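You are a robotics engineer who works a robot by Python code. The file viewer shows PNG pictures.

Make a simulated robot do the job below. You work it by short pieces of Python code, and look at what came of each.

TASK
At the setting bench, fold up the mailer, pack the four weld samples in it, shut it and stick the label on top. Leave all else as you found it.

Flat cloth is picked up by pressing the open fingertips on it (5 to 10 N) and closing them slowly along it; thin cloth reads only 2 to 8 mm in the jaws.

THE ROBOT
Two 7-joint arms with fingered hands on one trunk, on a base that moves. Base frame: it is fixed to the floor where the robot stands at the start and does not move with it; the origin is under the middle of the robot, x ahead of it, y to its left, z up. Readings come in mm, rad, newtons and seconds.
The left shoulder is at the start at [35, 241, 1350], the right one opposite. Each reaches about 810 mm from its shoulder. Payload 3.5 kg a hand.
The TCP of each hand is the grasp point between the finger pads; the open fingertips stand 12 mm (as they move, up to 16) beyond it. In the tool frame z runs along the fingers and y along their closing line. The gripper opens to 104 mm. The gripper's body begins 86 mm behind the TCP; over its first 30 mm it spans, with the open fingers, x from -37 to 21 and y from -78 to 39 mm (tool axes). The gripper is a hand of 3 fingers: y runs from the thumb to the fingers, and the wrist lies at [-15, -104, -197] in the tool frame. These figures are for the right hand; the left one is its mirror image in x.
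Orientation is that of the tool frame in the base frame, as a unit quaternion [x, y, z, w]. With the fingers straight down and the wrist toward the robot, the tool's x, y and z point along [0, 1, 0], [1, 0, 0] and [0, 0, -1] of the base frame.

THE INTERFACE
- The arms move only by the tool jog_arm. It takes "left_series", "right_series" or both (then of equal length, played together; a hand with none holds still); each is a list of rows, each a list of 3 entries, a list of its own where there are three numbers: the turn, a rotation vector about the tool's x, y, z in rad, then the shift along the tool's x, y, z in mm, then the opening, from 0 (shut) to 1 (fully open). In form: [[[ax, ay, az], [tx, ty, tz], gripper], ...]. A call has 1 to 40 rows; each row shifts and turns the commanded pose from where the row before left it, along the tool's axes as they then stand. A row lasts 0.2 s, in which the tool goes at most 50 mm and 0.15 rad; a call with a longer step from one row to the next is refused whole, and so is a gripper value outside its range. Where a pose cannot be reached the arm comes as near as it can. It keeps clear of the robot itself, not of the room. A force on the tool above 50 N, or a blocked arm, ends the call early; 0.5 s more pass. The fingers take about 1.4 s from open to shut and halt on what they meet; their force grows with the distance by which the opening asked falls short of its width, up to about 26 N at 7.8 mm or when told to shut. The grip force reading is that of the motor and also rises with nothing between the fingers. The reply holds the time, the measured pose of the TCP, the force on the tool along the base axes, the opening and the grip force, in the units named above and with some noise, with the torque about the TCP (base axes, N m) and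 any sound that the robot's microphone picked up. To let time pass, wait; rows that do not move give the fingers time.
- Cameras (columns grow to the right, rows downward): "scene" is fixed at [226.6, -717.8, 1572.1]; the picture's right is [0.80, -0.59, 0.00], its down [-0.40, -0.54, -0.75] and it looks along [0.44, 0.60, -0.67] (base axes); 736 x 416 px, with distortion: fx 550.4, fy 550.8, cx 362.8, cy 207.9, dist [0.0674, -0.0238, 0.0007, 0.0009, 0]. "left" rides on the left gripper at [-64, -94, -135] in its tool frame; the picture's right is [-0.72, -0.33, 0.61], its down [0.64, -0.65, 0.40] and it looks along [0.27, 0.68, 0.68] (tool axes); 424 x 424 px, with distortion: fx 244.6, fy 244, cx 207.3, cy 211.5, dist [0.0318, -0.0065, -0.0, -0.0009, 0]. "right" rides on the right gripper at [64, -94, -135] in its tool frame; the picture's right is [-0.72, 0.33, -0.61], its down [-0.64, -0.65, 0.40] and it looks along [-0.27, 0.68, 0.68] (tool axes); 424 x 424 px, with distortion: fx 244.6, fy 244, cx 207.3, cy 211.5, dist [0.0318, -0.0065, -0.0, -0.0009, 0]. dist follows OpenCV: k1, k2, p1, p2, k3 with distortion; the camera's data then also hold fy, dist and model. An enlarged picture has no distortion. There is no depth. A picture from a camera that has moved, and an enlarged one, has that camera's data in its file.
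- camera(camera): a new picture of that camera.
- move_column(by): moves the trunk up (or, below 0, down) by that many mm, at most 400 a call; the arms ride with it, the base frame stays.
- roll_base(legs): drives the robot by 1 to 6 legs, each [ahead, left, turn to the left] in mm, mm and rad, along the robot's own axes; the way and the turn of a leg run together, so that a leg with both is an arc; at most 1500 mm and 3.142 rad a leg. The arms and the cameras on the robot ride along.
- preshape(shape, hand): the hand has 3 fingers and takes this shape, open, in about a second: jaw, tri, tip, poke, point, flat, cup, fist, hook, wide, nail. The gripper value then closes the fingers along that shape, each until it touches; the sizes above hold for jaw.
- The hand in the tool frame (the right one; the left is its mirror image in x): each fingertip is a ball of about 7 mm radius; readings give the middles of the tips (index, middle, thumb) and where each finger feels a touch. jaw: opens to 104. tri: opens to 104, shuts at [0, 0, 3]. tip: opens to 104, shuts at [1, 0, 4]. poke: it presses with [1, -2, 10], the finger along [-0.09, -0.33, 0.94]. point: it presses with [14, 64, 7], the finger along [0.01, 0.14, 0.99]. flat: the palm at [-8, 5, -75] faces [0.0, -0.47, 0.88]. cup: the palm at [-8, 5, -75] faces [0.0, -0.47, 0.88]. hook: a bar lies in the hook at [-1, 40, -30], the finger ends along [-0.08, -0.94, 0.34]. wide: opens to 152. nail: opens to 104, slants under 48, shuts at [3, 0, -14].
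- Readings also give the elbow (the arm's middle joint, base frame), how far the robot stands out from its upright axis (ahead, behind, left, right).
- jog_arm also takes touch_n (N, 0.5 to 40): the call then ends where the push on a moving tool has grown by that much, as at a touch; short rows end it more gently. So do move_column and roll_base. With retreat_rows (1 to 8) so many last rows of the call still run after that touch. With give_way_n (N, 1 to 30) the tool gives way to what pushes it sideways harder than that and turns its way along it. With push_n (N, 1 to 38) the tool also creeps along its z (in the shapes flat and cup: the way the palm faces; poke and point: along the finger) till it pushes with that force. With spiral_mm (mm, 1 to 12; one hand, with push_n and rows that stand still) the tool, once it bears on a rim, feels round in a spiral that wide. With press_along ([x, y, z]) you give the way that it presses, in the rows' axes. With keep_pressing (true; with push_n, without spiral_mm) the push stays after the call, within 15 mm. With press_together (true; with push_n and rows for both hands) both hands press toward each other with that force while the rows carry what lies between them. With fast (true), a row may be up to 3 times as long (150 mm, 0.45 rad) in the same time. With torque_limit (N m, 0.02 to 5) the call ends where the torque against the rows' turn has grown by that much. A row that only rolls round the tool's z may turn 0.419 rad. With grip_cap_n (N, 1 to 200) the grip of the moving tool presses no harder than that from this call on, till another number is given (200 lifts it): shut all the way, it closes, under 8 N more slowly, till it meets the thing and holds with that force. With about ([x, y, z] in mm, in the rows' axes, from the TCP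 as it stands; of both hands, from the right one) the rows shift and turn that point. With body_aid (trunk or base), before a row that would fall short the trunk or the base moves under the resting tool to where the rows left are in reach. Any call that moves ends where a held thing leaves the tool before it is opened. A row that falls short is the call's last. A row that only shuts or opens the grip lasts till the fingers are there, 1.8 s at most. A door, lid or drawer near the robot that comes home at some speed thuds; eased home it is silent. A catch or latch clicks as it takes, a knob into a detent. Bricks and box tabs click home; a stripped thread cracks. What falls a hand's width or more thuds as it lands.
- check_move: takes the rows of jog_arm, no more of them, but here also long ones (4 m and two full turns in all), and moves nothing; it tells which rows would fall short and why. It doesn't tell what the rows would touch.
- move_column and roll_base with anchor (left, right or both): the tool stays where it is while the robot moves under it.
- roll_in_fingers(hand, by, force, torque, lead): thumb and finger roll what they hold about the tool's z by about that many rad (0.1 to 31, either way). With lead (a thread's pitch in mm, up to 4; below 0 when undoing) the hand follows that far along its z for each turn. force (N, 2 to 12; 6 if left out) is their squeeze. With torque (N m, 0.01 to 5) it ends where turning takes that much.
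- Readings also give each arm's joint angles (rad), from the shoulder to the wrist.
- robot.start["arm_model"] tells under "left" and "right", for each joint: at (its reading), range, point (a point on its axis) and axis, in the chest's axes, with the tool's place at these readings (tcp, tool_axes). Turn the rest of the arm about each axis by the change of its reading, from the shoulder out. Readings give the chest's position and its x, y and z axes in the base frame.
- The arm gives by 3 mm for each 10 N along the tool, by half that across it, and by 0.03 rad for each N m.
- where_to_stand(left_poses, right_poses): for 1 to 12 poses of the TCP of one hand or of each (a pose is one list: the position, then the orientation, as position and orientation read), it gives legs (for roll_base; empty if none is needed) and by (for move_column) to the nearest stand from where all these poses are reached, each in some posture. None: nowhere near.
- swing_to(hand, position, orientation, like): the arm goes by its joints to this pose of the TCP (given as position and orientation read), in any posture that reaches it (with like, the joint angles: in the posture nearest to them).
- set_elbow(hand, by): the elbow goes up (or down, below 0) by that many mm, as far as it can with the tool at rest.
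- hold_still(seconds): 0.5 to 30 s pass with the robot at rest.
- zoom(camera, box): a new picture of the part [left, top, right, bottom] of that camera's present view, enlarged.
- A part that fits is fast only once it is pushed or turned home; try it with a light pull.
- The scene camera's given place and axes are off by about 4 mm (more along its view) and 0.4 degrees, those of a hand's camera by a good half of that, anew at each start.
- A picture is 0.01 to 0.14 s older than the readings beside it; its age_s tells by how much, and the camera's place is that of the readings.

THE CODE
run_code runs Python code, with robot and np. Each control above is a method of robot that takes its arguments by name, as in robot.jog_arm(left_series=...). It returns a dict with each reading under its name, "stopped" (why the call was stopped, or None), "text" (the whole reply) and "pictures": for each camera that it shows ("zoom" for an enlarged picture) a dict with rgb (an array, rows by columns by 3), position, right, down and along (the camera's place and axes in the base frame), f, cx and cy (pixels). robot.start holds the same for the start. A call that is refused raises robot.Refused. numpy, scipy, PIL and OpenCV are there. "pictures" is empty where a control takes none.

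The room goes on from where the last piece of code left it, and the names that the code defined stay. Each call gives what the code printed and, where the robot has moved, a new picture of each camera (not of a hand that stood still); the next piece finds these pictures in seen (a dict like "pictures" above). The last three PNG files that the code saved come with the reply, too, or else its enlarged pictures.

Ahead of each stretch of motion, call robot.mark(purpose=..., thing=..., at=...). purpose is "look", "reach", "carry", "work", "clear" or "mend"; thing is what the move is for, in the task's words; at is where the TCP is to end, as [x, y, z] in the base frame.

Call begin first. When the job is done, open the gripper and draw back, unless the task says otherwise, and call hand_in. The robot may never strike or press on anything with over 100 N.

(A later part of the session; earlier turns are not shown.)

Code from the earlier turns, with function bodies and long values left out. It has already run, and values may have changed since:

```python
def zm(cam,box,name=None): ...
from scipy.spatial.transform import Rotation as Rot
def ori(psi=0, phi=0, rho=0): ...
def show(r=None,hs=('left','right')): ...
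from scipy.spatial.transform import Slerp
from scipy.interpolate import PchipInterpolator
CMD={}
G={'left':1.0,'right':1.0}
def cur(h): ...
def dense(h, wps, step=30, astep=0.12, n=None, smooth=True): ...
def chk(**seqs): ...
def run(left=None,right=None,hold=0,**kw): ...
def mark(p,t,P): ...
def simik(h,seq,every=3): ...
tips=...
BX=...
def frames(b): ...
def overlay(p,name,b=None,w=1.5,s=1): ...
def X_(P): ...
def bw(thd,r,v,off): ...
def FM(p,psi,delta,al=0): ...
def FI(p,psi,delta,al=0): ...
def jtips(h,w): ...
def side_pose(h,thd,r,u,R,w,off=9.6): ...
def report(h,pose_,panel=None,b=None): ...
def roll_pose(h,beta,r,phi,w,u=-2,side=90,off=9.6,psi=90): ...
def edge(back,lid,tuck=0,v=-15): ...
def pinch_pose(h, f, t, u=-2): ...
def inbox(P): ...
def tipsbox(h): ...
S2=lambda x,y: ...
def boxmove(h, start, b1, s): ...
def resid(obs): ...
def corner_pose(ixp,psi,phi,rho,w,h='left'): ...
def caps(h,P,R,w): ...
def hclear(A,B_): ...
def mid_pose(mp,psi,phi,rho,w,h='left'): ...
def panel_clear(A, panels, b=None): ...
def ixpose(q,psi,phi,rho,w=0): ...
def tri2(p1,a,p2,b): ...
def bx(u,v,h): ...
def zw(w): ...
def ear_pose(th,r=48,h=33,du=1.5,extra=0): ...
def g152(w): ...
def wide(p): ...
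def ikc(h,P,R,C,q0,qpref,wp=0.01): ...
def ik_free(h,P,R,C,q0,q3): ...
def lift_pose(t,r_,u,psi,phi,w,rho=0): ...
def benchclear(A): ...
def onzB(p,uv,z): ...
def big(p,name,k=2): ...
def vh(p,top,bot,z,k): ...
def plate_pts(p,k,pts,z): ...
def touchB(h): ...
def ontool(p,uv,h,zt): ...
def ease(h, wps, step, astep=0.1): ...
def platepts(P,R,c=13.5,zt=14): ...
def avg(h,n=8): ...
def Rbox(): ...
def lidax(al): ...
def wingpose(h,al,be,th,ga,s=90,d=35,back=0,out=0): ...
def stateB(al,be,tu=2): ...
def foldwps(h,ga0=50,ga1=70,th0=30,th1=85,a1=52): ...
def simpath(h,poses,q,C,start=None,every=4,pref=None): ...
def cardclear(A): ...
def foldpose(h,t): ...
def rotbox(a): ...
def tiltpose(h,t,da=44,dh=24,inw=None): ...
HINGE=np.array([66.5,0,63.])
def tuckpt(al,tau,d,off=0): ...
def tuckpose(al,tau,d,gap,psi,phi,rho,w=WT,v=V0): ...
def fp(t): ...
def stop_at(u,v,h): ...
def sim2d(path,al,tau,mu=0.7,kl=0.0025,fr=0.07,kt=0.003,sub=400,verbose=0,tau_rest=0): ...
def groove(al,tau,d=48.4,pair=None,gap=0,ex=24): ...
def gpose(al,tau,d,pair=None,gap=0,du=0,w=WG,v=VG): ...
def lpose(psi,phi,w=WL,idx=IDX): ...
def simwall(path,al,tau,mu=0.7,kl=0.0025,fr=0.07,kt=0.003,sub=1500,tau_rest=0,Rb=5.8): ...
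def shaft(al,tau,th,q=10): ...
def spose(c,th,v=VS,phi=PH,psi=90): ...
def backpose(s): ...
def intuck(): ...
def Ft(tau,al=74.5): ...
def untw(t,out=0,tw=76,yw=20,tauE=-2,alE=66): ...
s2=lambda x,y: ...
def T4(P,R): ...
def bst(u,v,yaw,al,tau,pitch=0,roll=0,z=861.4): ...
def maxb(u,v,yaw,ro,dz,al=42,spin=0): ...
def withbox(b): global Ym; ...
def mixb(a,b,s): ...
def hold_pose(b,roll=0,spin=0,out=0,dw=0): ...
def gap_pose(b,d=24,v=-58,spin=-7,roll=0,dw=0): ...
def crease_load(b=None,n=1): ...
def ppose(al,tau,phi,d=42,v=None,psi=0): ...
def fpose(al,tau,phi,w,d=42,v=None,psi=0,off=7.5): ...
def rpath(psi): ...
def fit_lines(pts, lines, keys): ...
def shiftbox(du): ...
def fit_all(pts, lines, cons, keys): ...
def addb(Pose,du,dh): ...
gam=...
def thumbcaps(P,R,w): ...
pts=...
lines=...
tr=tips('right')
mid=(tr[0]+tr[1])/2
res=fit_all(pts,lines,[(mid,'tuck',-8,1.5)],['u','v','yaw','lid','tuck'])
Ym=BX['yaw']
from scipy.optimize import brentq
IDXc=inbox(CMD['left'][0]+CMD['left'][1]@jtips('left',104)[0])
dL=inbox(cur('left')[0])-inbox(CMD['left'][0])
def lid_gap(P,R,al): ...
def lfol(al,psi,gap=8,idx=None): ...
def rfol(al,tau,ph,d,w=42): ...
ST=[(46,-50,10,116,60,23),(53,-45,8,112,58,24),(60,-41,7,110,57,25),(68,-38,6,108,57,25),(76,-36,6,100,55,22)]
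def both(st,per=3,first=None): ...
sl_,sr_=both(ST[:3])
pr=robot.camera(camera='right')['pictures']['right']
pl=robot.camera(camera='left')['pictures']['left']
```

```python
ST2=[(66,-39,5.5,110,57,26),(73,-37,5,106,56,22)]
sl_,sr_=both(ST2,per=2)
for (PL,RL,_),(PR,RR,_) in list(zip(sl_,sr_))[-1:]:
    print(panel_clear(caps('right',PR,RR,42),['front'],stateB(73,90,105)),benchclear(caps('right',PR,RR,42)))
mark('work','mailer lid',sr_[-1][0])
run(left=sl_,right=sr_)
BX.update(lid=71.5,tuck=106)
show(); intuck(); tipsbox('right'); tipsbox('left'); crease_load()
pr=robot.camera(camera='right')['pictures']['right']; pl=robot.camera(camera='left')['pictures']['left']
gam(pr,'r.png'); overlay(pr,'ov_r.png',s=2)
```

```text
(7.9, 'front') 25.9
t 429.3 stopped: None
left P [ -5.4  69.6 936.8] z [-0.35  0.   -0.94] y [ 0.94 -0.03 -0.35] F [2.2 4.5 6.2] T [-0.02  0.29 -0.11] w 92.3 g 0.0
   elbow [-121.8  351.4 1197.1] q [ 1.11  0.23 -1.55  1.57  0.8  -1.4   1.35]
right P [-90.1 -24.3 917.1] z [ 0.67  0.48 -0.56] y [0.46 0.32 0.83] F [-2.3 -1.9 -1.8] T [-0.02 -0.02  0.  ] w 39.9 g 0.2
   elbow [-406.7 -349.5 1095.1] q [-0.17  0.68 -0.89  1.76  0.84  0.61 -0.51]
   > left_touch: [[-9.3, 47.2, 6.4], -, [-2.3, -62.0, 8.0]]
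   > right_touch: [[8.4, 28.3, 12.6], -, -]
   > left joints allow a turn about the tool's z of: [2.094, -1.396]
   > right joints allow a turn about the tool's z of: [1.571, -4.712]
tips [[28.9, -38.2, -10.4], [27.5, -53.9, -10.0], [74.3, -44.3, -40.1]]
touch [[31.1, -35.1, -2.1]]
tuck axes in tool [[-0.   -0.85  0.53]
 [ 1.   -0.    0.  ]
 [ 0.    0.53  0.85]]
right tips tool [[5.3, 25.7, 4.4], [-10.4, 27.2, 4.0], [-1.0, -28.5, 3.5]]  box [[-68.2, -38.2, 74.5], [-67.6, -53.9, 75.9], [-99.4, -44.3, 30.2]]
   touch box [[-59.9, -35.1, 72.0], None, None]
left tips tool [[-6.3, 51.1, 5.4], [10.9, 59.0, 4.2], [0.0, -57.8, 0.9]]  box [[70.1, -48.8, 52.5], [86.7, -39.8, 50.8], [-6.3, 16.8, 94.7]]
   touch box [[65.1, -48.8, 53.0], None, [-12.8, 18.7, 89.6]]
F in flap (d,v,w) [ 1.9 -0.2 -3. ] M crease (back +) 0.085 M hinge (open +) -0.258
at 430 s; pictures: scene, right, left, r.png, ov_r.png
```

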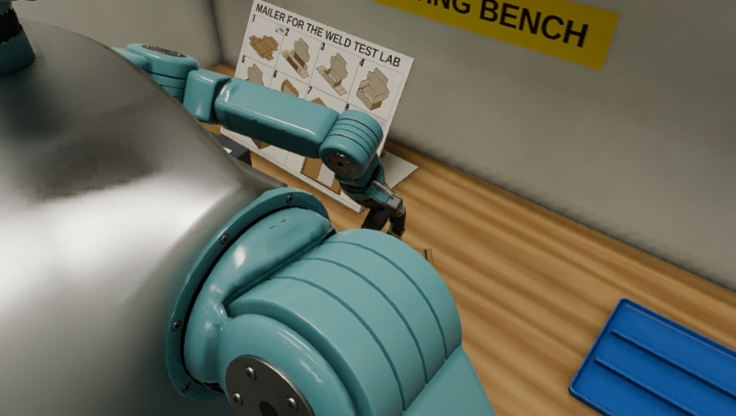

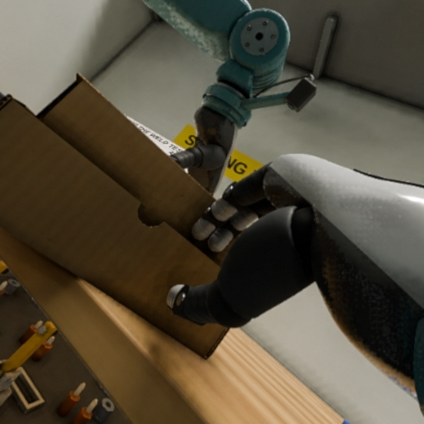

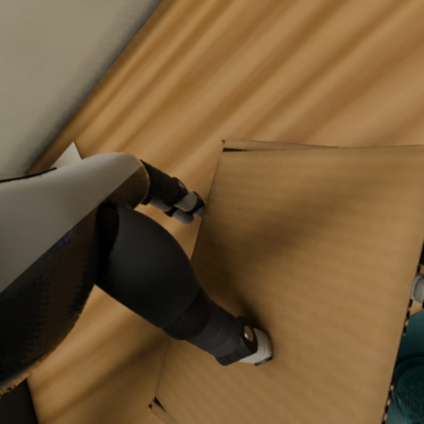

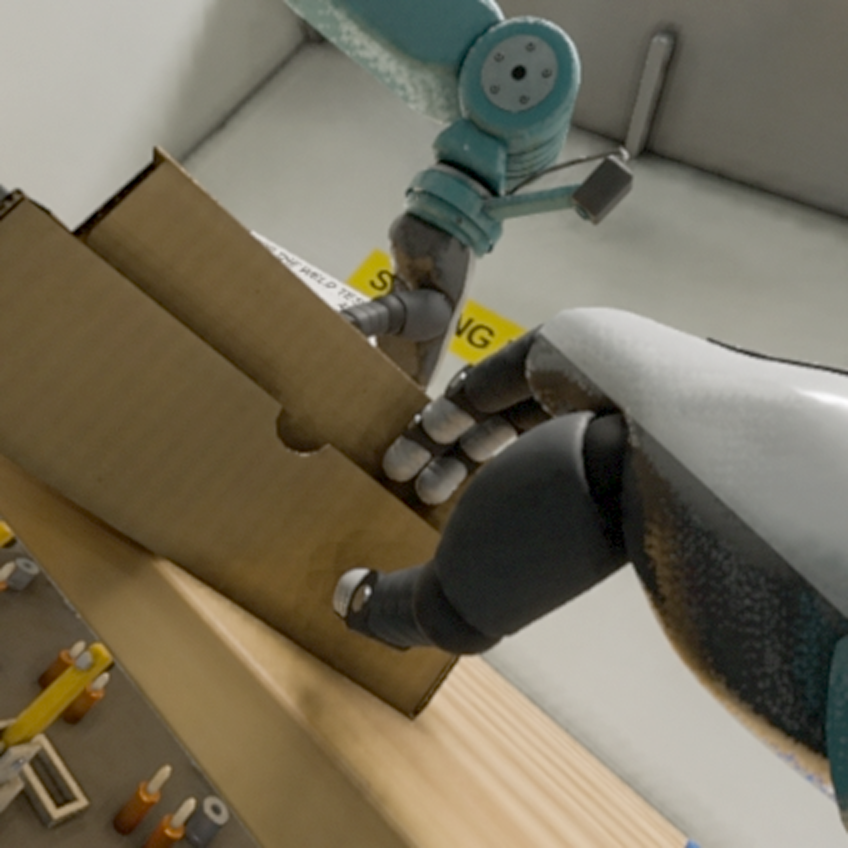

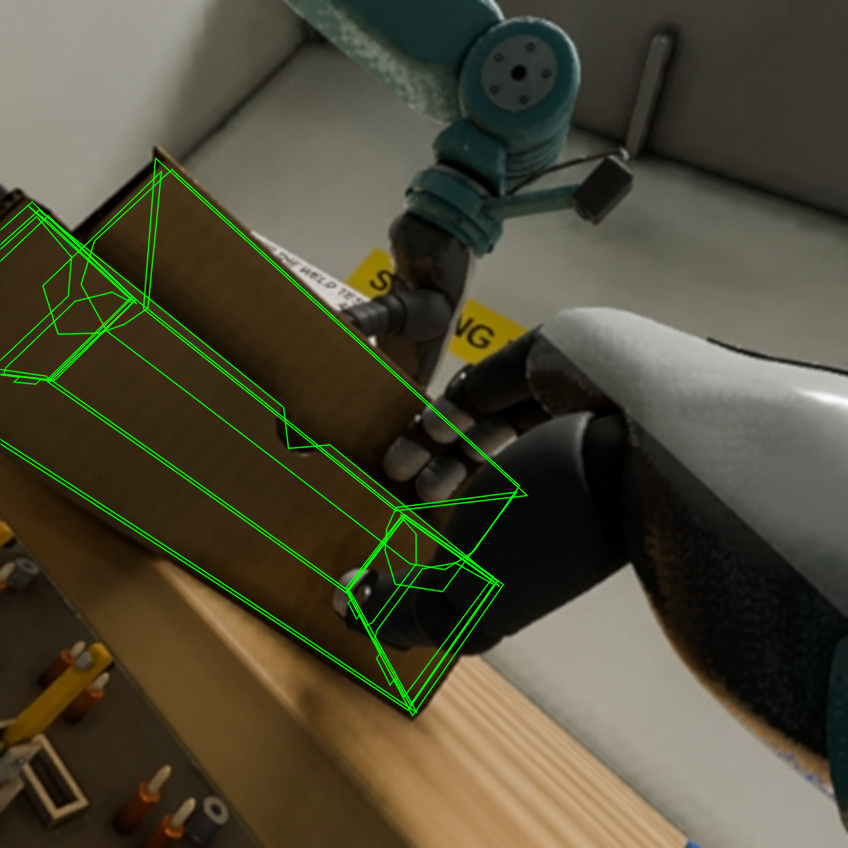

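```python
pts=[(pl,s2(447,281),'back',(130,-106.5,0)),(pl,s2(299,812),'back',(130,106.5,0)),(pr,s2(157,147),'lid',(259.5,97.5,0)),(pr,s2(20,191),'front',(-129.5,105,-1.5)),(pr,s2(415,718),'front',(-65.5,-105,-1.5)),
     (pr,s2(283,405),'front',(-129.5,11,-1.5)),(pr,s2(329,445),'front',(-129.5,-11,-1.5))]
res=fit_all(pts,[],[],['u','v','yaw','lid']); print(res.round(1))
yawL=Ym; Ym=BX['yaw']
IDXc=inbox(CMD['left'][0]+CMD['left'][1]@jtips('left',104)[0]); print('nominal index',IDXc); tipsbox('right'); tipsbox('left')
def rtip(c,psi,phi,w):
    R=ori(Ym+psi,phi,0); return bx(*c)-R@np.array([-2.3,w/2+6.3,3.95]),R,g152(w)
now=inbox(CMD['right'][0]+CMD['right'][1]@np.array([-2.3,27.3,3.95])); print(now)
wR=[rtip(now+[-12,3,0],0,55,40),rtip([-86,0,62],4,48,28),rtip([-82,52,48],10,40,16)]
wL=[(*lfol(82,-38,4.5)[:2],None),(*lfol(91.5,-38,3.5)[:2],None)]
seqR=ease('right',wR,step=11,astep=0.08); seqL=[(*CMD['left'],G['left'])]*2+ease('left',wL,step=3,astep=0.035)
print(len(seqR),len(seqL))
b=stateB(85,90,92)
print([ (panel_clear(caps('right',P,R,g*152),['front'],b)[0],benchclear(caps('right',P,R,g*152))) for P,R,g in seqR])
print(panel_clear(caps('left',*seqL[-1][:2],104),['back'],b),hclear(caps('left',*seqL[-1][:2],104),caps('right',*seqR[-1][:2],16)))
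TG=dict(u=-10,v=75,yaw=4)
PE,_=boxmove('right',seqR[-1][:2],TG,1); tipE=boxmove('right',(bx(-76,52,48),np.eye(3)),TG,1)[0]; RE=ori(30,40,0); PE=tipE-RE@np.array([-2.3,14.3,3.95])
r=chk(left=seqL,right=seqR+[(PE,RE,g152(16)/104)])
simik('right',seqR+[(PE,RE,0)],every=6)
```

```text
{'u': -47.1, 'v': 60.7, 'yaw': 35.4, 'lid': 70.8} rms 1.28 max 2.96
[-0.1 -2.9 -0.6  2.4  0.7 -0.1  0.  -0.1  0.5  0.6 -0.3  3.   0.2 -2.3 -2.   0.2 -0.2 -0.2 -0.3  0.4 -0.1]
nominal index [ 77.9 -52.8  52. ]
right tips tool [[5.3, 25.7, 4.4], [-10.4, 27.2, 4.0], [-1.0, -28.5, 3.5]]  box [[-66.2, -39.1, 74.5], [-65.7, -54.8, 75.9], [-97.5, -45.3, 30.2]]
   touch box [[-58.0, -36.0, 72.0], None, None]
left tips tool [[-6.3, 51.1, 5.4], [10.9, 59.0, 4.2], [0.0, -57.8, 0.9]]  box [[72.0, -49.7, 52.5], [88.6, -40.6, 50.8], [-4.4, 15.9, 94.7]]
   touch box [[67.0, -49.7, 53.0], None, [-11.0, 17.9, 89.6]]
[-64.1 -46.7  77.1]
12 11
[(8.1, 26.8), (9.8, 28.1), (10.8, 29.4), (10.6, 31.1), (9.7, 33.6), (9.3, 36.9), (10.4, 40.1), (9.2, 43.9), (8.3, 47.6), (6.9, 50.6), (5.0, 50.4), (3.4, 50.4)]
(3.0, 'back') 52.97574706528896
check 13 rows: every row is in reach
left fingertips at the last pose, as now bent (base frame): [[644.0, -242.0, 911.0], [648.0, -224.0, 911.0], [539.0, -262.0, 927.0]]
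right fingertips at the last pose, as now bent (base frame): [[505.0, -208.0, 918.0], [517.0, -219.0, 918.0], [480.0, -243.0, 883.0]]
0 [-92.7 -25.7 918.7] [-0.18  0.69 -0.88  1.77  0.84  0.61 -0.51] elb [-407.8 -351.6 1097.3] wr [-264.6 -166.6  943.6] 0.0 0.0
6 [-135.8    8.4  909.6] [-0.3   0.65 -0.82  1.9   0.92  0.36 -0.71] elb [-438.4 -342.3 1096.8] wr [-290.  -142.4  968.7] 0.0 0.0
12 [-102.3  116.8  903.2] [-0.25  0.19 -0.85  1.79  1.79  0.37 -1.82] elb [-443.9 -213.2 1049. ] wr [-273.8    0.3  987.1] 0.0 0.0
at 430 s; pictures: scene, left
```

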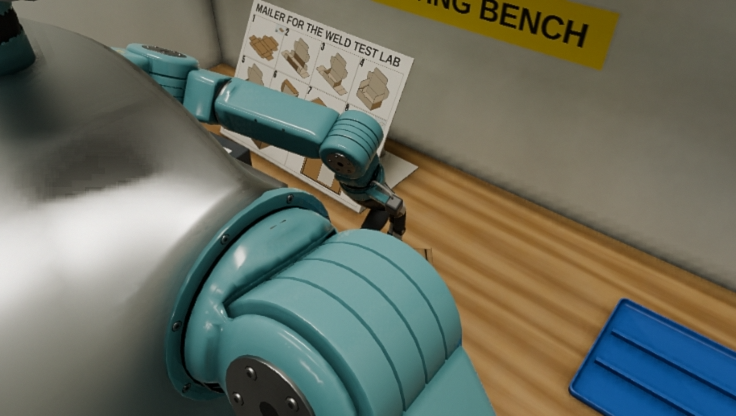

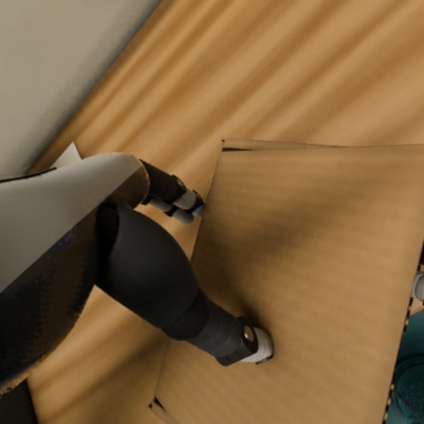

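```python
mark('work','mailer lid',seqL[-1][0])
run(left=seqL,right=seqR,hold=2)
BX.update(lid=90,tuck=90)
show(); tipsbox('right'); tipsbox('left')
pr=robot.camera(camera='right')['pictures']['right']; pl=robot.camera(camera='left')['pictures']['left']
gam(pr,'r.png'); overlay(pr,'ov_r.png',s=2); overlay(pl,'ov_l.png',s=2)
```

```text
t 433.6 stopped: None
left P [ -8.9  68.8 924.1] z [-0.12 -0.01 -0.99] y [ 0.99 -0.04 -0.12] F [ 2.7 -0.1  6.6] T [0.04 0.35 0.04] w 89.6 g 0.8
   elbow [-134.5  361.2 1182.7] q [ 1.07  0.27 -1.66  1.73  0.48 -1.39  1.55]
right P [-156.8   44.5  905. ] z [ 0.45  0.46 -0.77] y [0.54 0.54 0.64] F [-2.3 -4.1  4.2] T [ 0.11 -0.18 -0.07] w 15.6 g 0.0
   elbow [-475.  -301.3 1081.4] q [-0.42  0.48 -0.67  1.98  0.99  0.02 -0.94]
   > left_mean force: [1.72, 0.19, 6.02]
   > left_touch: [[-9.1, 40.6, 5.2], -, [0.0, -57.6, 7.5]]
   > right_mean force: [-0.81, -3.53, 4.74]
   > right_touch: [-, [-13.2, 30.7, 2.1], -]
   > left joints allow a turn about the tool's z of: [1.047, -1.745]
   > right joints allow a turn about the tool's z of: [0.698, -3.316]
right tips tool [[6.4, 15.0, 4.1], [-11.9, 15.2, 3.6], [0.1, -14.3, 2.3]]  box [[-86.0, 59.1, 50.1], [-83.1, 41.0, 50.6], [-108.2, 49.0, 32.6]]
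   touch box [None, [-72.1, 41.5, 61.7], None]
left tips tool [[-6.3, 46.4, 4.2], [10.9, 50.9, 4.1], [-0.8, -58.3, 2.3]]  box [[67.8, -48.5, 52.9], [81.9, -37.7, 52.1], [-10.5, 19.5, 67.7]]
   touch box [[61.5, -47.1, 52.6], None, [-10.1, 20.1, 62.4]]
at 434 s; pictures: scene, right, left, r.png, ov_r.png, ov_l.png
```

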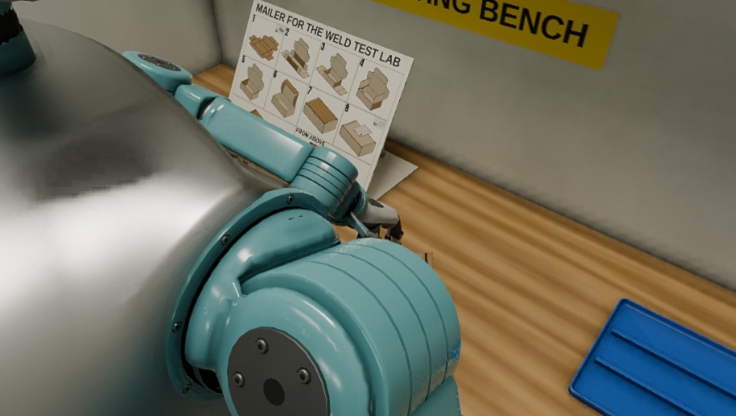

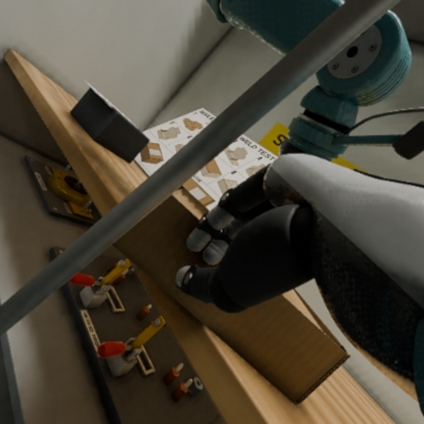

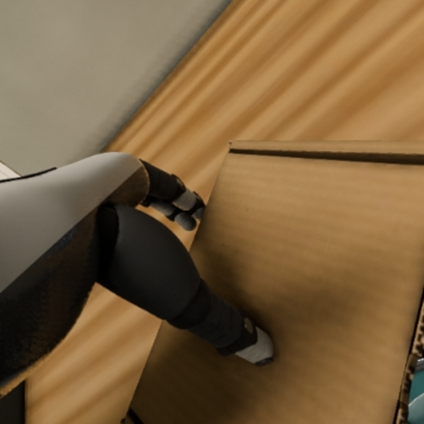

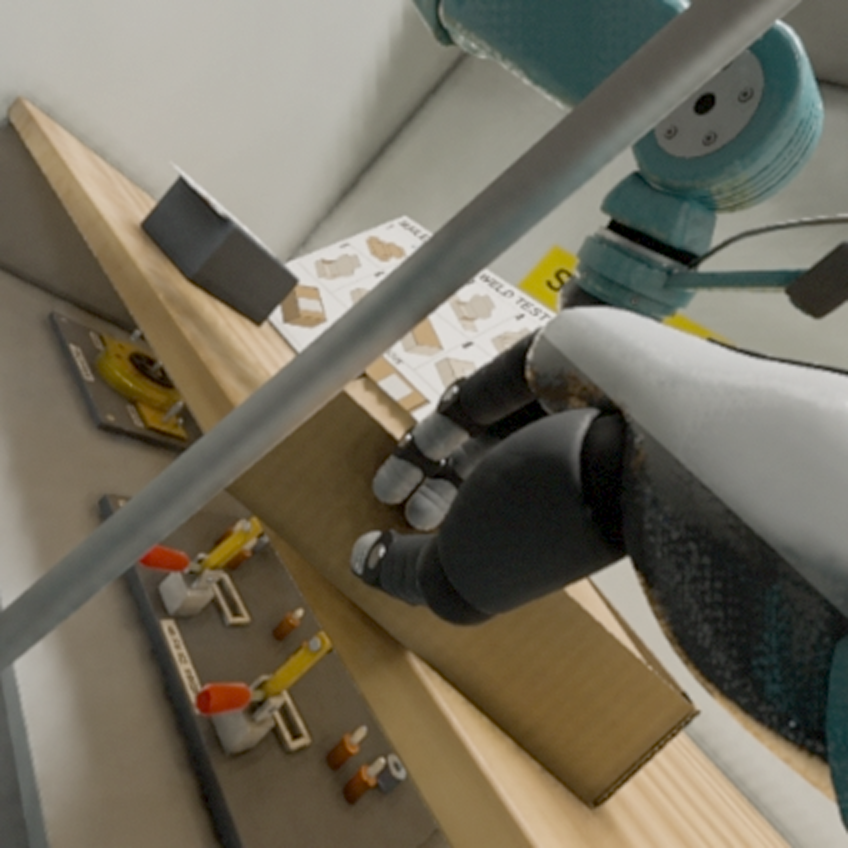

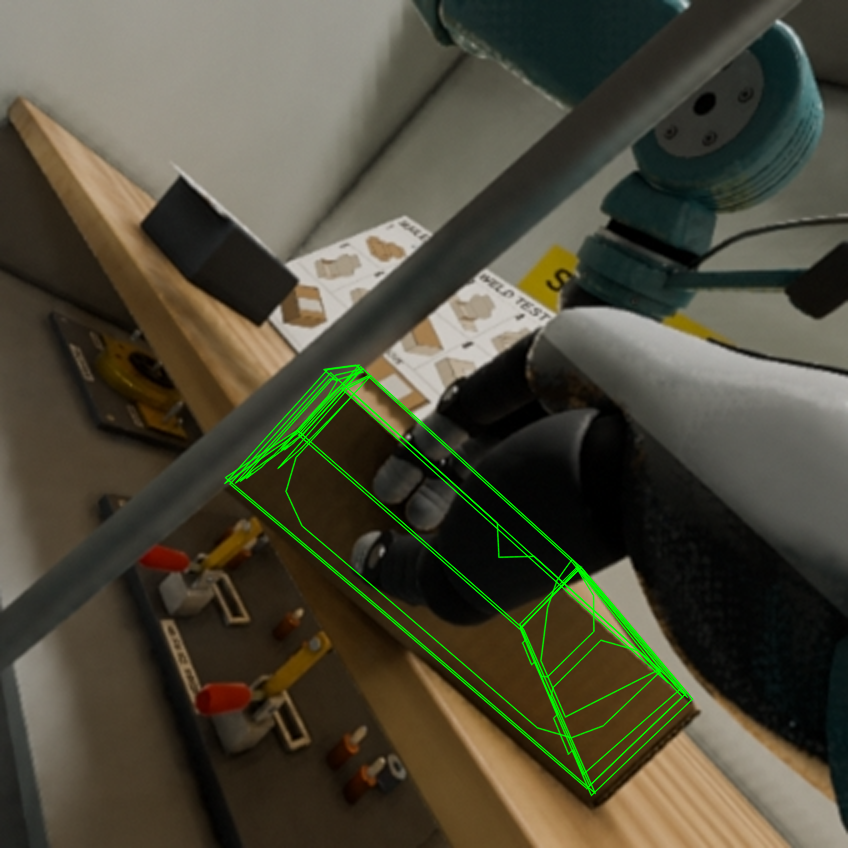

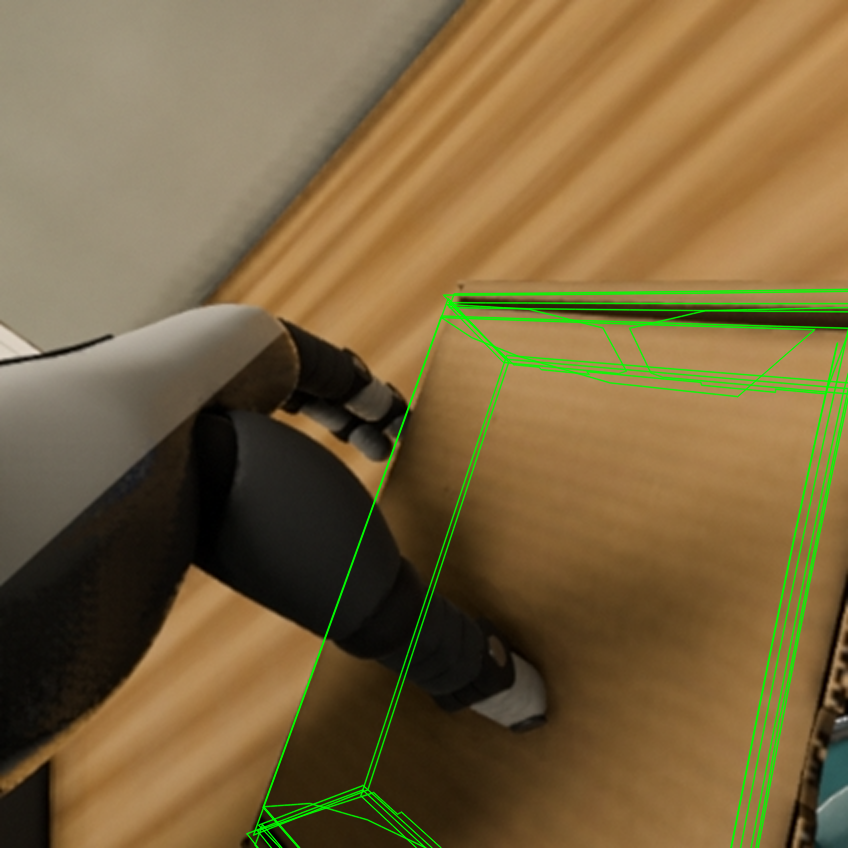

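```python
pts=[(pl,s2(460,285),'back',(130,-106.5,0)),(pl,s2(246,843),'back',(130,106.5,0)),(pr,s2(699,712),'front',(-129.5,-105,-1.5)),(pr,s2(594,806),'front',(-65.5,-105,-1.5)),(pr,s2(226,488),'front',(-65.5,105,-1.5))]
res=fit_all(pts,[],[],['u','v','yaw']); print(res.round(1)); Ym=BX['yaw']; BX.update(lid=90,tuck=90)
tipsbox('right'); tipsbox('left')
print('model clearance now: cmd',panel_clear(caps('right',*CMD['right'],16),['front']),'meas',panel_clear(caps('right',*cur('right'),16),['front']))
TG=dict(u=-8,v=72,yaw=2); B0=dict(BX)
MT=np.array([-10.7,15.2,3.8]); m0=inbox(CMD['right'][0]+CMD['right'][1]@MT); print('middle tip',m0)
IT=jtips('left',104)[0]; i0=inbox(CMD['left'][0]+CMD['left'][1]@IT); print('left index',i0)
zL=CMD['left'][1][:,2]; RL0=CMD['left'][1]; RLup=Rot.from_rotvec(RL0[:,0]*np.radians(5.5)).as_matrix()@RL0
if (RLup@[0,-118,0])[2]<(RL0@[0,-118,0])[2]: RLup=Rot.from_rotvec(-RL0[:,0]*np.radians(5.5)).as_matrix()@RL0
ss=[0,0,.02,.06,.13,.22,.32,.43,.54,.65,.76,.86,.93,.98,1]; hs=[.04,.12,.24,.38,.52,.65,.76,.85,.92,.97,1,1,1,1,1]; ls=[.3,.7,1]+[1]*12
RR1=ori(72,32,0); slR=Slerp([0,1],Rot.from_matrix([CMD['right'][1],RR1])); slL=Slerp([0,1],Rot.from_matrix([RL0,RLup]))
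seqR=[];seqL=[]; rod=np.array([-278,2.])
for s_,h_,l_ in zip(ss,hs,ls):
    b=dict(B0); b.update({k:B0[k]+(TG[k]-B0[k])*s_ for k in TG}); Fb=frames(b)['floor']; X=lambda c:(Fb@np.r_[c,1])[:3]
    R=slR(h_).as_matrix(); c=m0+[0,8*h_,-4*h_]
    du=brentq(lambda d: panel_clear(caps('right',X(c+[d,0,0])-R@MT,R,16),['front'],b)[0]+0.6,-15,7,xtol=0.05)
    P=X(c+[du,0,0])-R@MT; seqR.append((P,R,G['right']))
    RL=slL(l_).as_matrix(); PL=X(i0+[-2*min(1,s_*4),0,0])-RL@IT; seqL.append((PL,RL,G['left']))
    AR=caps('right',P,R,16); AL=caps('left',PL,RL,104)
    print(round(s_,2),round(du,1),P,'rod',round(float((np.linalg.norm(AR[:,:2]-rod,axis=1)-AR[:,3]).min())),'hands',round(hclear(AL,AR)),'bench',benchclear(AR),'L back',panel_clear(AL,['back'],b)[0],'lid',panel_clear(AL[45:],['lid'],b)[0],'card',cardclear(AL))
r=chk(left=seqL,right=seqR)
```

```text
{'u': -49.5, 'v': 57.1, 'yaw': 34.5} rms 1.23 max 3.11
[-0.6 -1.2 -1.   3.1  1.4  1.4 -0.2  0.9 -1.2  0.2 -1.3  0.1  1.1 -0.8 -0.2]
right tips tool [[6.4, 15.0, 4.1], [-11.9, 15.2, 3.6], [0.1, -14.3, 2.3]]  box [[-82.9, 59.2, 50.1], [-79.7, 41.2, 50.6], [-105.0, 48.7, 32.6]]
   touch box [None, [-68.8, 41.9, 61.7], None]
left tips tool [[-6.3, 46.4, 4.2], [10.9, 50.9, 4.1], [-0.8, -58.3, 2.3]]  box [[72.6, -45.8, 52.9], [86.5, -34.8, 52.1], [-6.9, 20.9, 67.7]]
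   touch box [[66.2, -44.5, 52.6], None, [-6.4, 21.5, 62.4]]
model clearance now: cmd (0.5, 'front') meas (4.0, 'front')
middle tip [-76.7  44.1  48.7]
left index [ 82.8 -50.   52. ]
0 1.0 [-154.4   48.1  903.1] rod 19 hands 53 bench 49.9 L back 7.8 lid 53.3 card 126.2
0 0.7 [-155.    47.7  903. ] rod 21 hands 55 bench 50.0 L back 7.8 lid 56.5 card 126.2
0.02 0.1 [-155.1   48.4  902.7] rod 23 hands 56 bench 49.8 L back 7.7 lid 57.8 card 126.3
0.06 -0.5 [-154.3   50.4  902.4] rod 25 hands 55 bench 49.1 L back 7.4 lid 57.8 card 126.8
0.13 -1.0 [-152.1   54.5  902.1] rod 27 hands 54 bench 47.7 L back 6.8 lid 57.8 card 127.9
0.22 -1.4 [-148.5   60.2  901.9] rod 27 hands 54 bench 45.9 L back 6.1 lid 57.7 card 129.6
0.32 -1.7 [-144.    66.7  901.7] rod 28 hands 55 bench 43.2 L back 5.9 lid 57.7 card 131.2
0.43 -1.7 [-138.3   74.   901.5] rod 29 hands 57 bench 38.8 L back 5.9 lid 57.7 card 133.0
0.54 -1.8 [-132.2   81.2  901.4] rod 31 hands 58 bench 34.5 L back 6.0 lid 57.7 card 135.2
0.65 -1.7 [-125.7   88.5  901.3] rod 34 hands 55 bench 30.4 L back 6.0 lid 57.8 card 137.5
0.76 -1.7 [-118.8   95.5  901.3] rod 38 hands 54 bench 27.0 L back 6.0 lid 57.8 card 140.0
0.86 -1.5 [-112.2  101.9  901.3] rod 41 hands 53 bench 24.8 L back 6.0 lid 57.8 card 142.3
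0.93 -1.4 [-107.4  106.2  901.3] rod 44 hands 52 bench 23.9 L back 6.0 lid 57.7 card 144.0
0.98 -1.4 [-104.   109.2  901.3] rod 47 hands 51 bench 23.6 L back 6.0 lid 57.7 card 145.2
1 -1.3 [-102.6  110.4  901.3] rod 48 hands 50 bench 23.6 L back 6.0 lid 57.7 card 145.6
check 15 rows: every row is in reach
left fingertips at the last pose, as now bent (base frame): [[677.0, -272.0, 914.0], [677.0, -254.0, 913.0], [577.0, -291.0, 938.0]]
right fingertips at the last pose, as now bent (base frame): [[489.0, -220.0, 906.0], [506.0, -221.0, 906.0], [494.0, -246.0, 891.0]]
at 434 s; pictures: scene
```

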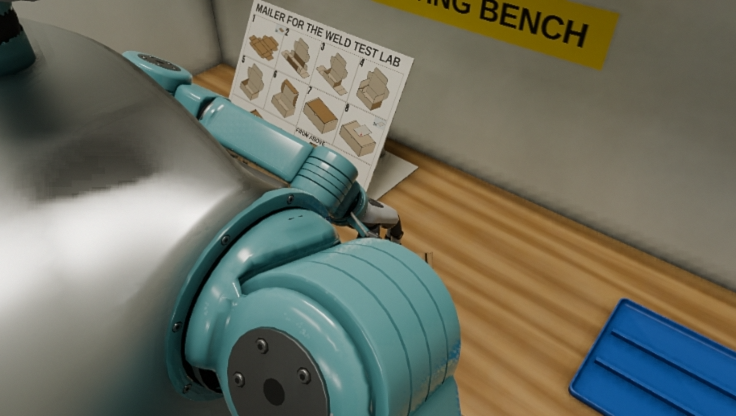

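```python
mark('mend','mailer',seqR[-1][0])
run(left=seqL,right=seqR,hold=2)
BX.update(TG); Ym=BX['yaw']
show(); tipsbox('right'); tipsbox('left')
pr=robot.camera(camera='right')['pictures']['right']; pl=robot.camera(camera='left')['pictures']['left']
gam(pr,'r.png'); overlay(pr,'ov_r.png',s=2); overlay(pl,'ov_l.png',s=2)
```

```text
t 437.1 stopped: None
left P [ 18.4  31.3 926.8] z [-0.21 -0.   -0.98] y [ 0.98 -0.05 -0.21] F [ 0.7 -0.7 -0.6] T [-0.01 -0.02  0.  ] w 105.1 g 0.0
   elbow [-120.9  318.5 1191.3] q [ 1.11  0.12 -1.61  1.47  0.65 -1.33  1.41]
right P [-102.8  109.1  902.2] z [ 0.16  0.51 -0.85] y [0.27 0.8  0.53] F [-1.2  1.  -0.4] T [-0.01 -0.04  0.01] w 16.6 g 0.2
   elbow [-324.  -290.7 1065.8] q [ 0.15  0.47 -0.9   1.78  1.21 -0.43 -0.9 ]
   > left_mean force: [-0.29, -0.02, 0.24]
   > right_mean force: [-1.36, -0.04, 0.47]
   > right_touch: [-, [-18.7, 31.9, -5.0], -]
   > left joints allow a turn about the tool's z of: [1.92, -1.047]
   > right joints allow a turn about the tool's z of: [0.698, -0.873]
right tips tool [[6.4, 15.0, 4.1], [-11.9, 15.2, 3.6], [-0.4, -15.9, 2.7]]  box [[-94.3, 56.6, 45.3], [-77.2, 50.2, 45.7], [-97.3, 29.0, 30.1]]
   touch box [None, [-67.4, 56.8, 61.8], None]
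left tips tool [[-6.3, 57.6, 3.1], [10.8, 60.0, 3.8], [-0.5, -58.0, 2.0]]  box [[79.9, -52.6, 50.4], [83.5, -35.7, 49.0], [-32.0, -37.3, 75.6]]
at 437 s; pictures: scene, right, left, r.png, ov_r.png, ov_l.png
```

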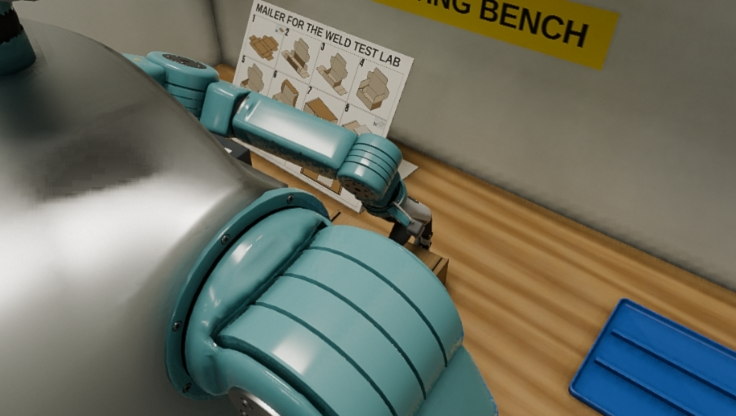

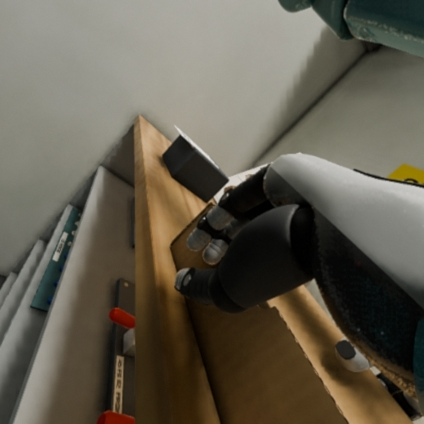

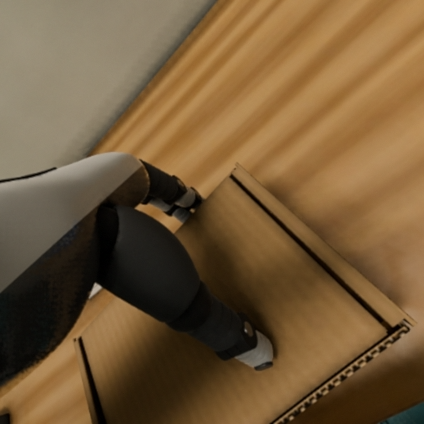

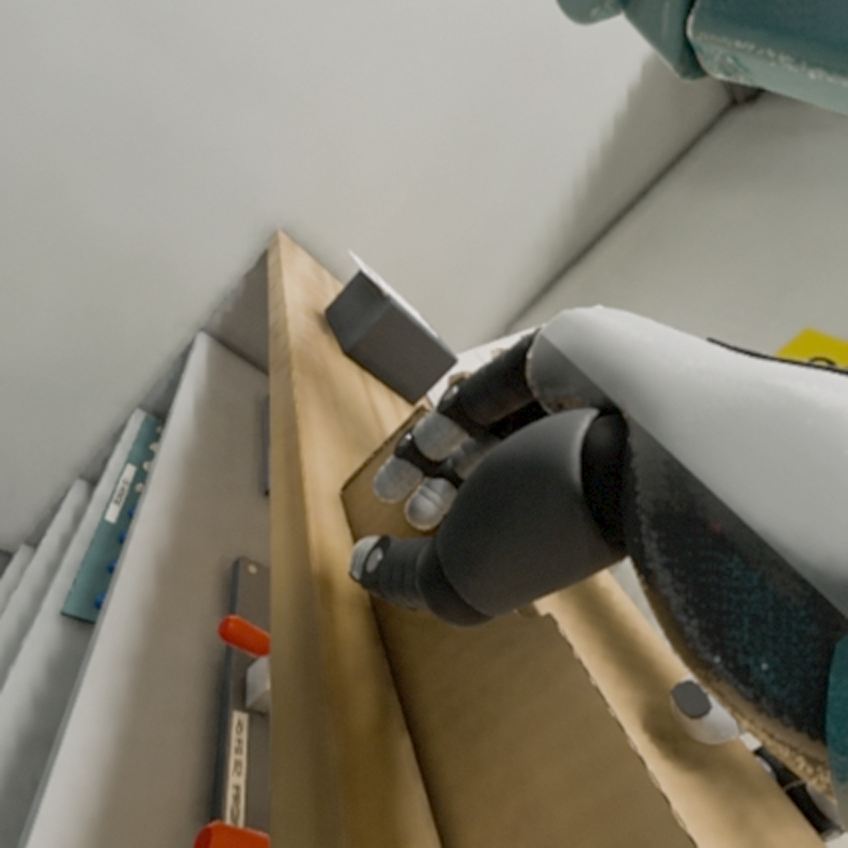

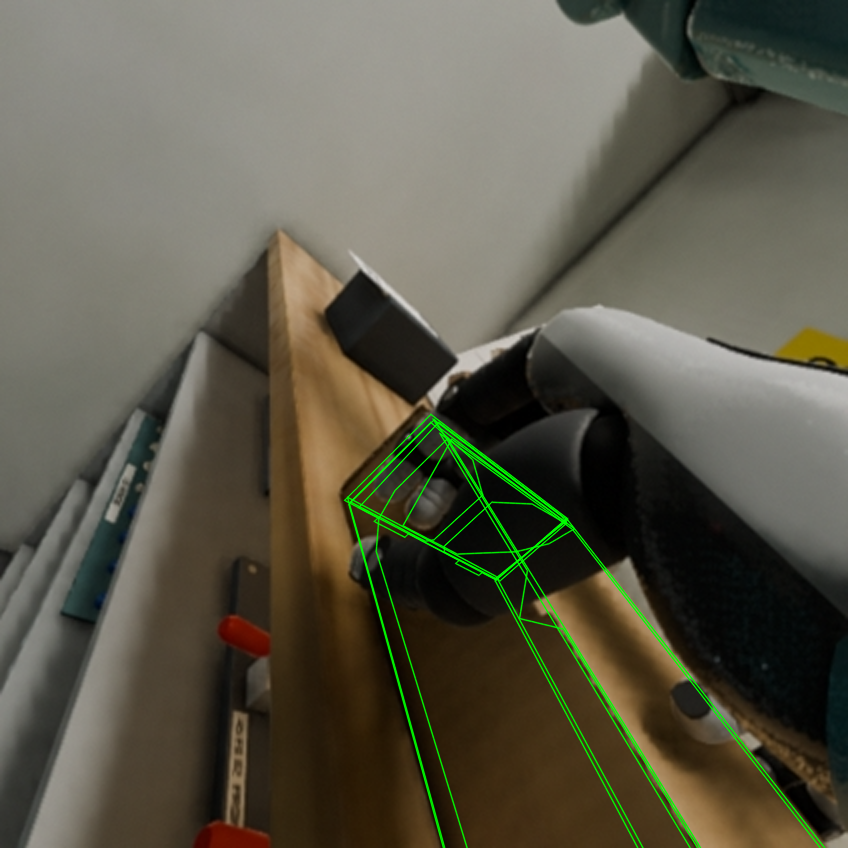

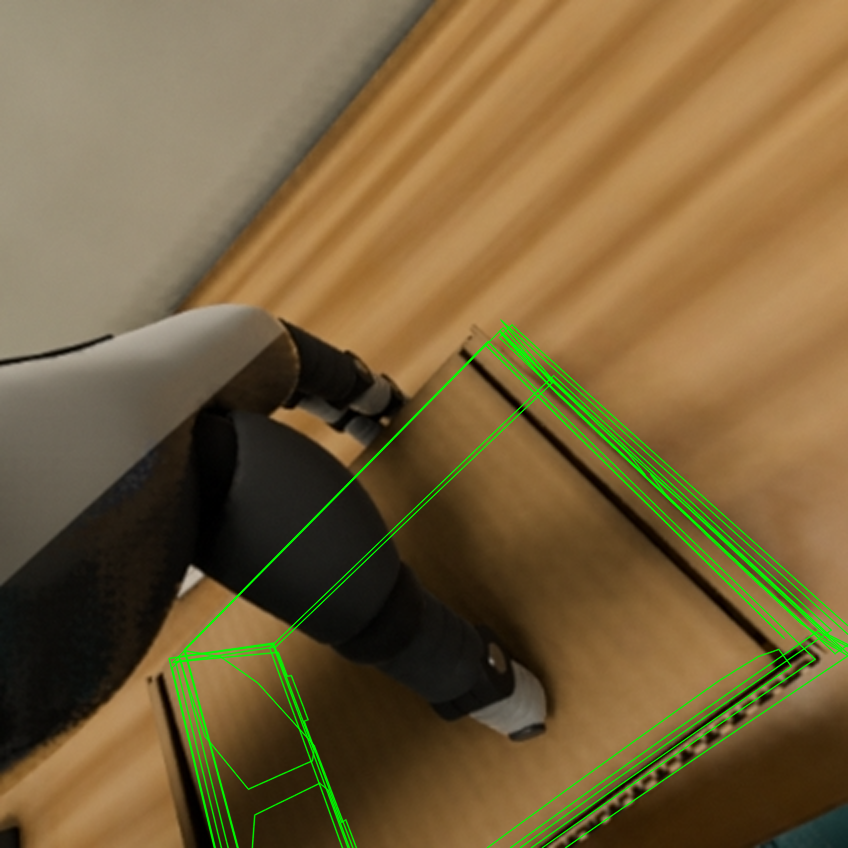

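```python
pts=[(pl,s2(474,326),'sideR',(68,-172,-1.5)),(pl,s2(147,680),'sideL',(68,172,-1.5)),(pl,s2(833,645),'sideR',(-68,-172,-1.5)),(pr,s2(342,495),'front',(-65.5,107,-1.5)),(pr,s2(552,615),'front',(-129.5,-11,-1.5))]
res=fit_all(pts,[],[],['u','v','yaw']); print(res.round(1)); Ym=BX['yaw']
z1=zm('left',[290,260,424,394]); big(z1,'z1.png',2)
z2=zm('right',[230,270,384,424]); gam(z2,'z2.png',0.8)
z3=zm('right',[155,115,245,205]); gam(z3,'z3.png',0.8)
import os; print(sorted([f for f in os.listdir('.') if f.endswith('.png')],key=os.path.getmtime)[:80]); print(os.getcwd())
```

```text
{'u': -5.2, 'v': 80.7, 'yaw': 3.8} rms 0.81 max 1.94
[ 0.4  0.4  0.4  0.9  0.5  1.   0.2  1.1 -0.1 -0.1 -0.9 -1.9 -0.8  0.5 -0.9]
['a.png', 'b.png', 'c.png', 'zt.png', 'zd.png', 'zs.png', 'ze.png', 'zf.png', 'zg.png', 'zc.png', 'zq.png', 'zp.png', 's.png', 'r2.png', 'l.png', 'scene_now.png', 'left_now.png', 'right_now.png', 'z_r.png', 'zb.png', 'za.png', 'ov_z.png', 'zl.png', 'zr.png', 'r.png', 'ov_r.png', 'ov_l.png', 'z1.png', 'z2.png', 'z3.png']
/workdir/runs/start0
at 437 s; pictures: z1.png, z2.png, z3.png
```

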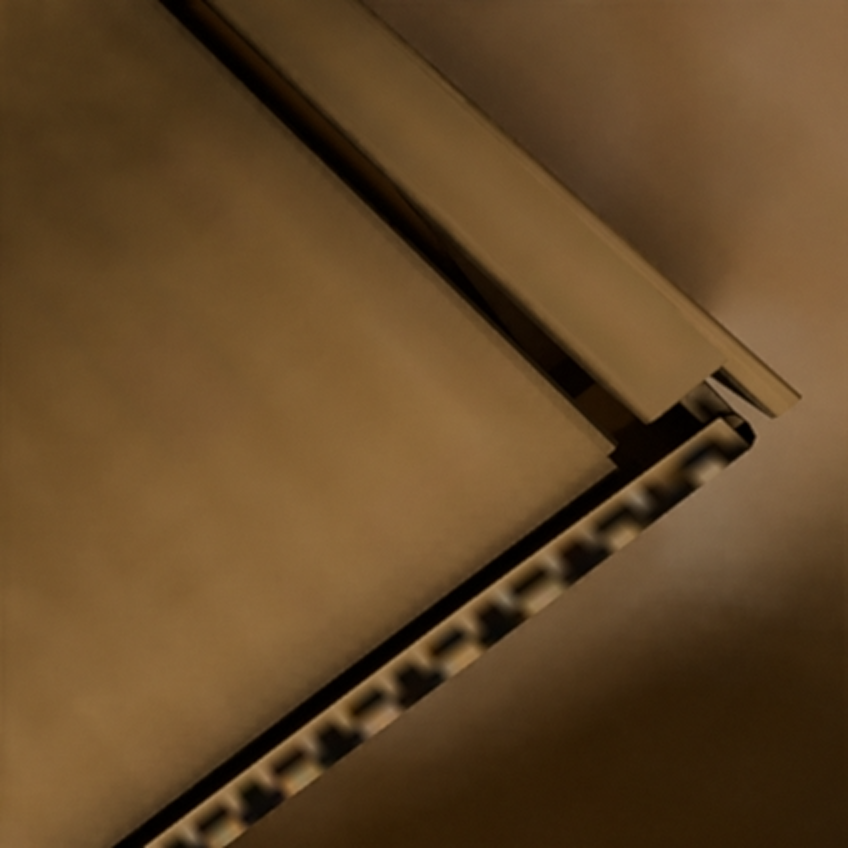

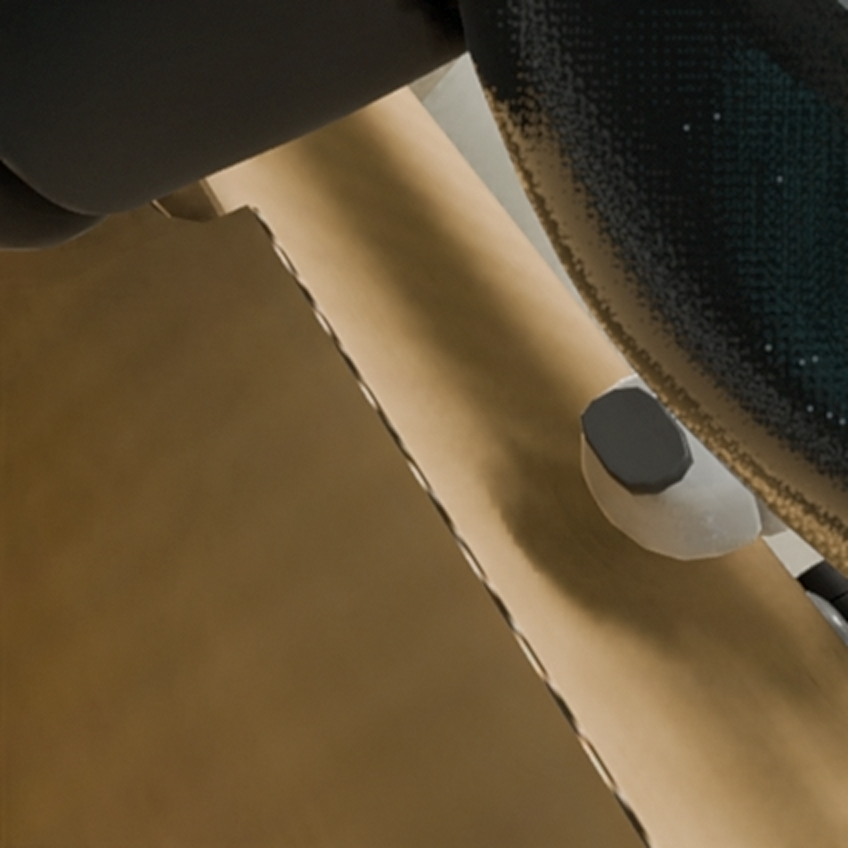

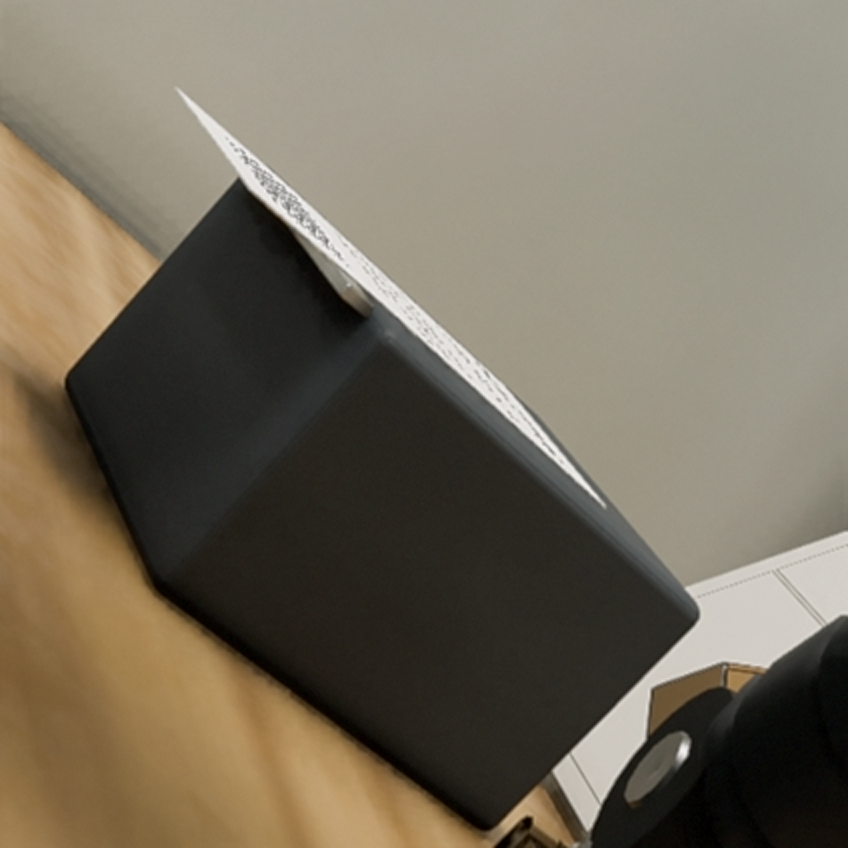

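```python
LAB=np.array([[-61,538,925.6],[-57,462,925.6],[59,470,925.6],[54,546,925.6]])
front=(LAB[0]+LAB[1])/2; la=(LAB[2]+LAB[3])/2-front; la/=np.linalg.norm(la); yawLab=np.degrees(np.arctan2(la[1],la[0])); print(front,yawLab)
RLab=ori(yawLab,64,0)
Ppre=front-la*30+[0,0,6]
wps=[(CMD['left'][0]+[2,25,38],None,None),(np.array([-20,220,1010.]),ori(0,12,0),g152(70)),(np.array([-95,430,975.]),ori(yawLab,52,0),g152(32)),(Ppre,RLab,g152(24))]
seq=ease('left',wps,step=32,astep=0.11); print(len(seq))
AR=caps('right',*cur('right'),16)
for P,R,g in seq[::2]+[seq[-1]]:
    A=caps('left',P,R,g*152)
    dd=np.maximum(0,np.maximum(np.array([-40,430,860])-A[:,:3],A[:,:3]-np.array([95,555,926])))
    print(P,'box',panel_clear(A,['lid','back','topL'])[0],'right',round(hclear(A,AR)),'card',cardclear(A),'disp',round(float((np.linalg.norm(dd,axis=1)-A[:,3]).min())),'rod',round(float((np.linalg.norm(A[:,:2]-[-280,118],axis=1)-A[:,3]).min())))
r=chk(left=seq); simik('left',seq,every=4)
```

```text
[-59.  500.  925.6] 3.962210676467933
19
[ 19.7  39.2 941.2] box 2.5 right 46 card 142.4 disp 373 rod 207
[ 19.9  71.3 975. ] box 30.6 right 38 card 125.2 disp 344 rod 191
[  8.6 124.8 995.6] box 57.5 right 42 card 114.3 disp 295 rod 149
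[ -10.8  189.8 1008.3] box 66.5 right 72 card 136.4 disp 237 rod 123
[ -29.3  246.9 1009.3] box 85.3 right 113 card 161.4 disp 187 rod 115
[ -56.2  307.1 1003.1] box 128.4 right 157 card 190.5 disp 136 rod 122
[-80.6 363.1 992.6] box 178.2 right 194 card 214.1 disp 93 rod 157
[-94.4 417.3 978.7] box 225.7 right 232 card 225.5 disp 69 rod 204
[-93.1 471.8 951.9] box 254.3 right 273 card 215.8 disp 50 rod 258
[-88.9 497.9 931.6] box 271.7 right 296 card 203.6 disp 35 rod 285
[-88.9 497.9 931.6] box 271.7 right 296 card 203.6 disp 35 rod 285
check 19 rows: every row is in reach
left fingertips at the last pose, as now bent (base frame): [[427.0, 144.0, 975.0], [423.0, 161.0, 977.0], [377.0, 131.0, 870.0]]
0 [ 19.7  39.2 941.2] [ 1.13  0.14 -1.59  1.51  0.67 -1.37  1.41] elb [-115.3  322.6 1200.6] wr [ -39.4   56.9 1156.3] 0.0 0.0
4 [  8.6 124.8 995.6] [ 1.18  0.46 -1.61  1.99  0.5  -1.49  1.54] elb [-128.8  417.9 1221.1] wr [ -90.6  141.9 1195.4] 0.0 0.0
8 [ -29.3  246.9 1009.3] [ 1.07  0.92 -1.77  2.39 -0.08 -1.47  1.69] elb [-215.3  531.6 1229.8] wr [-187.1  260.2 1167.3] 0.0 0.0
12 [-80.6 363.1 992.6] [ 0.8   1.28 -2.01  2.32 -1.   -1.39  2.1 ] elb [-320.   587.5 1251. ] wr [-286.1  368.  1080.7] 0.0 0.0
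16 [-93.1 471.8 951.9] [ 0.62  1.2  -2.07  1.74 -1.37 -1.68  2.65] elb [-326.8  577.8 1221.5] wr [-316.5  471.4  962.9] 0.0 0.0
18 [-88.9 497.9 931.6] [ 0.56  1.1  -2.05  1.5  -1.36 -1.77  2.79] elb [-320.9  563.8 1196. ] wr [-312.5  497.5  924.2] 0.0 0.0
at 437 s; pictures: scene
```

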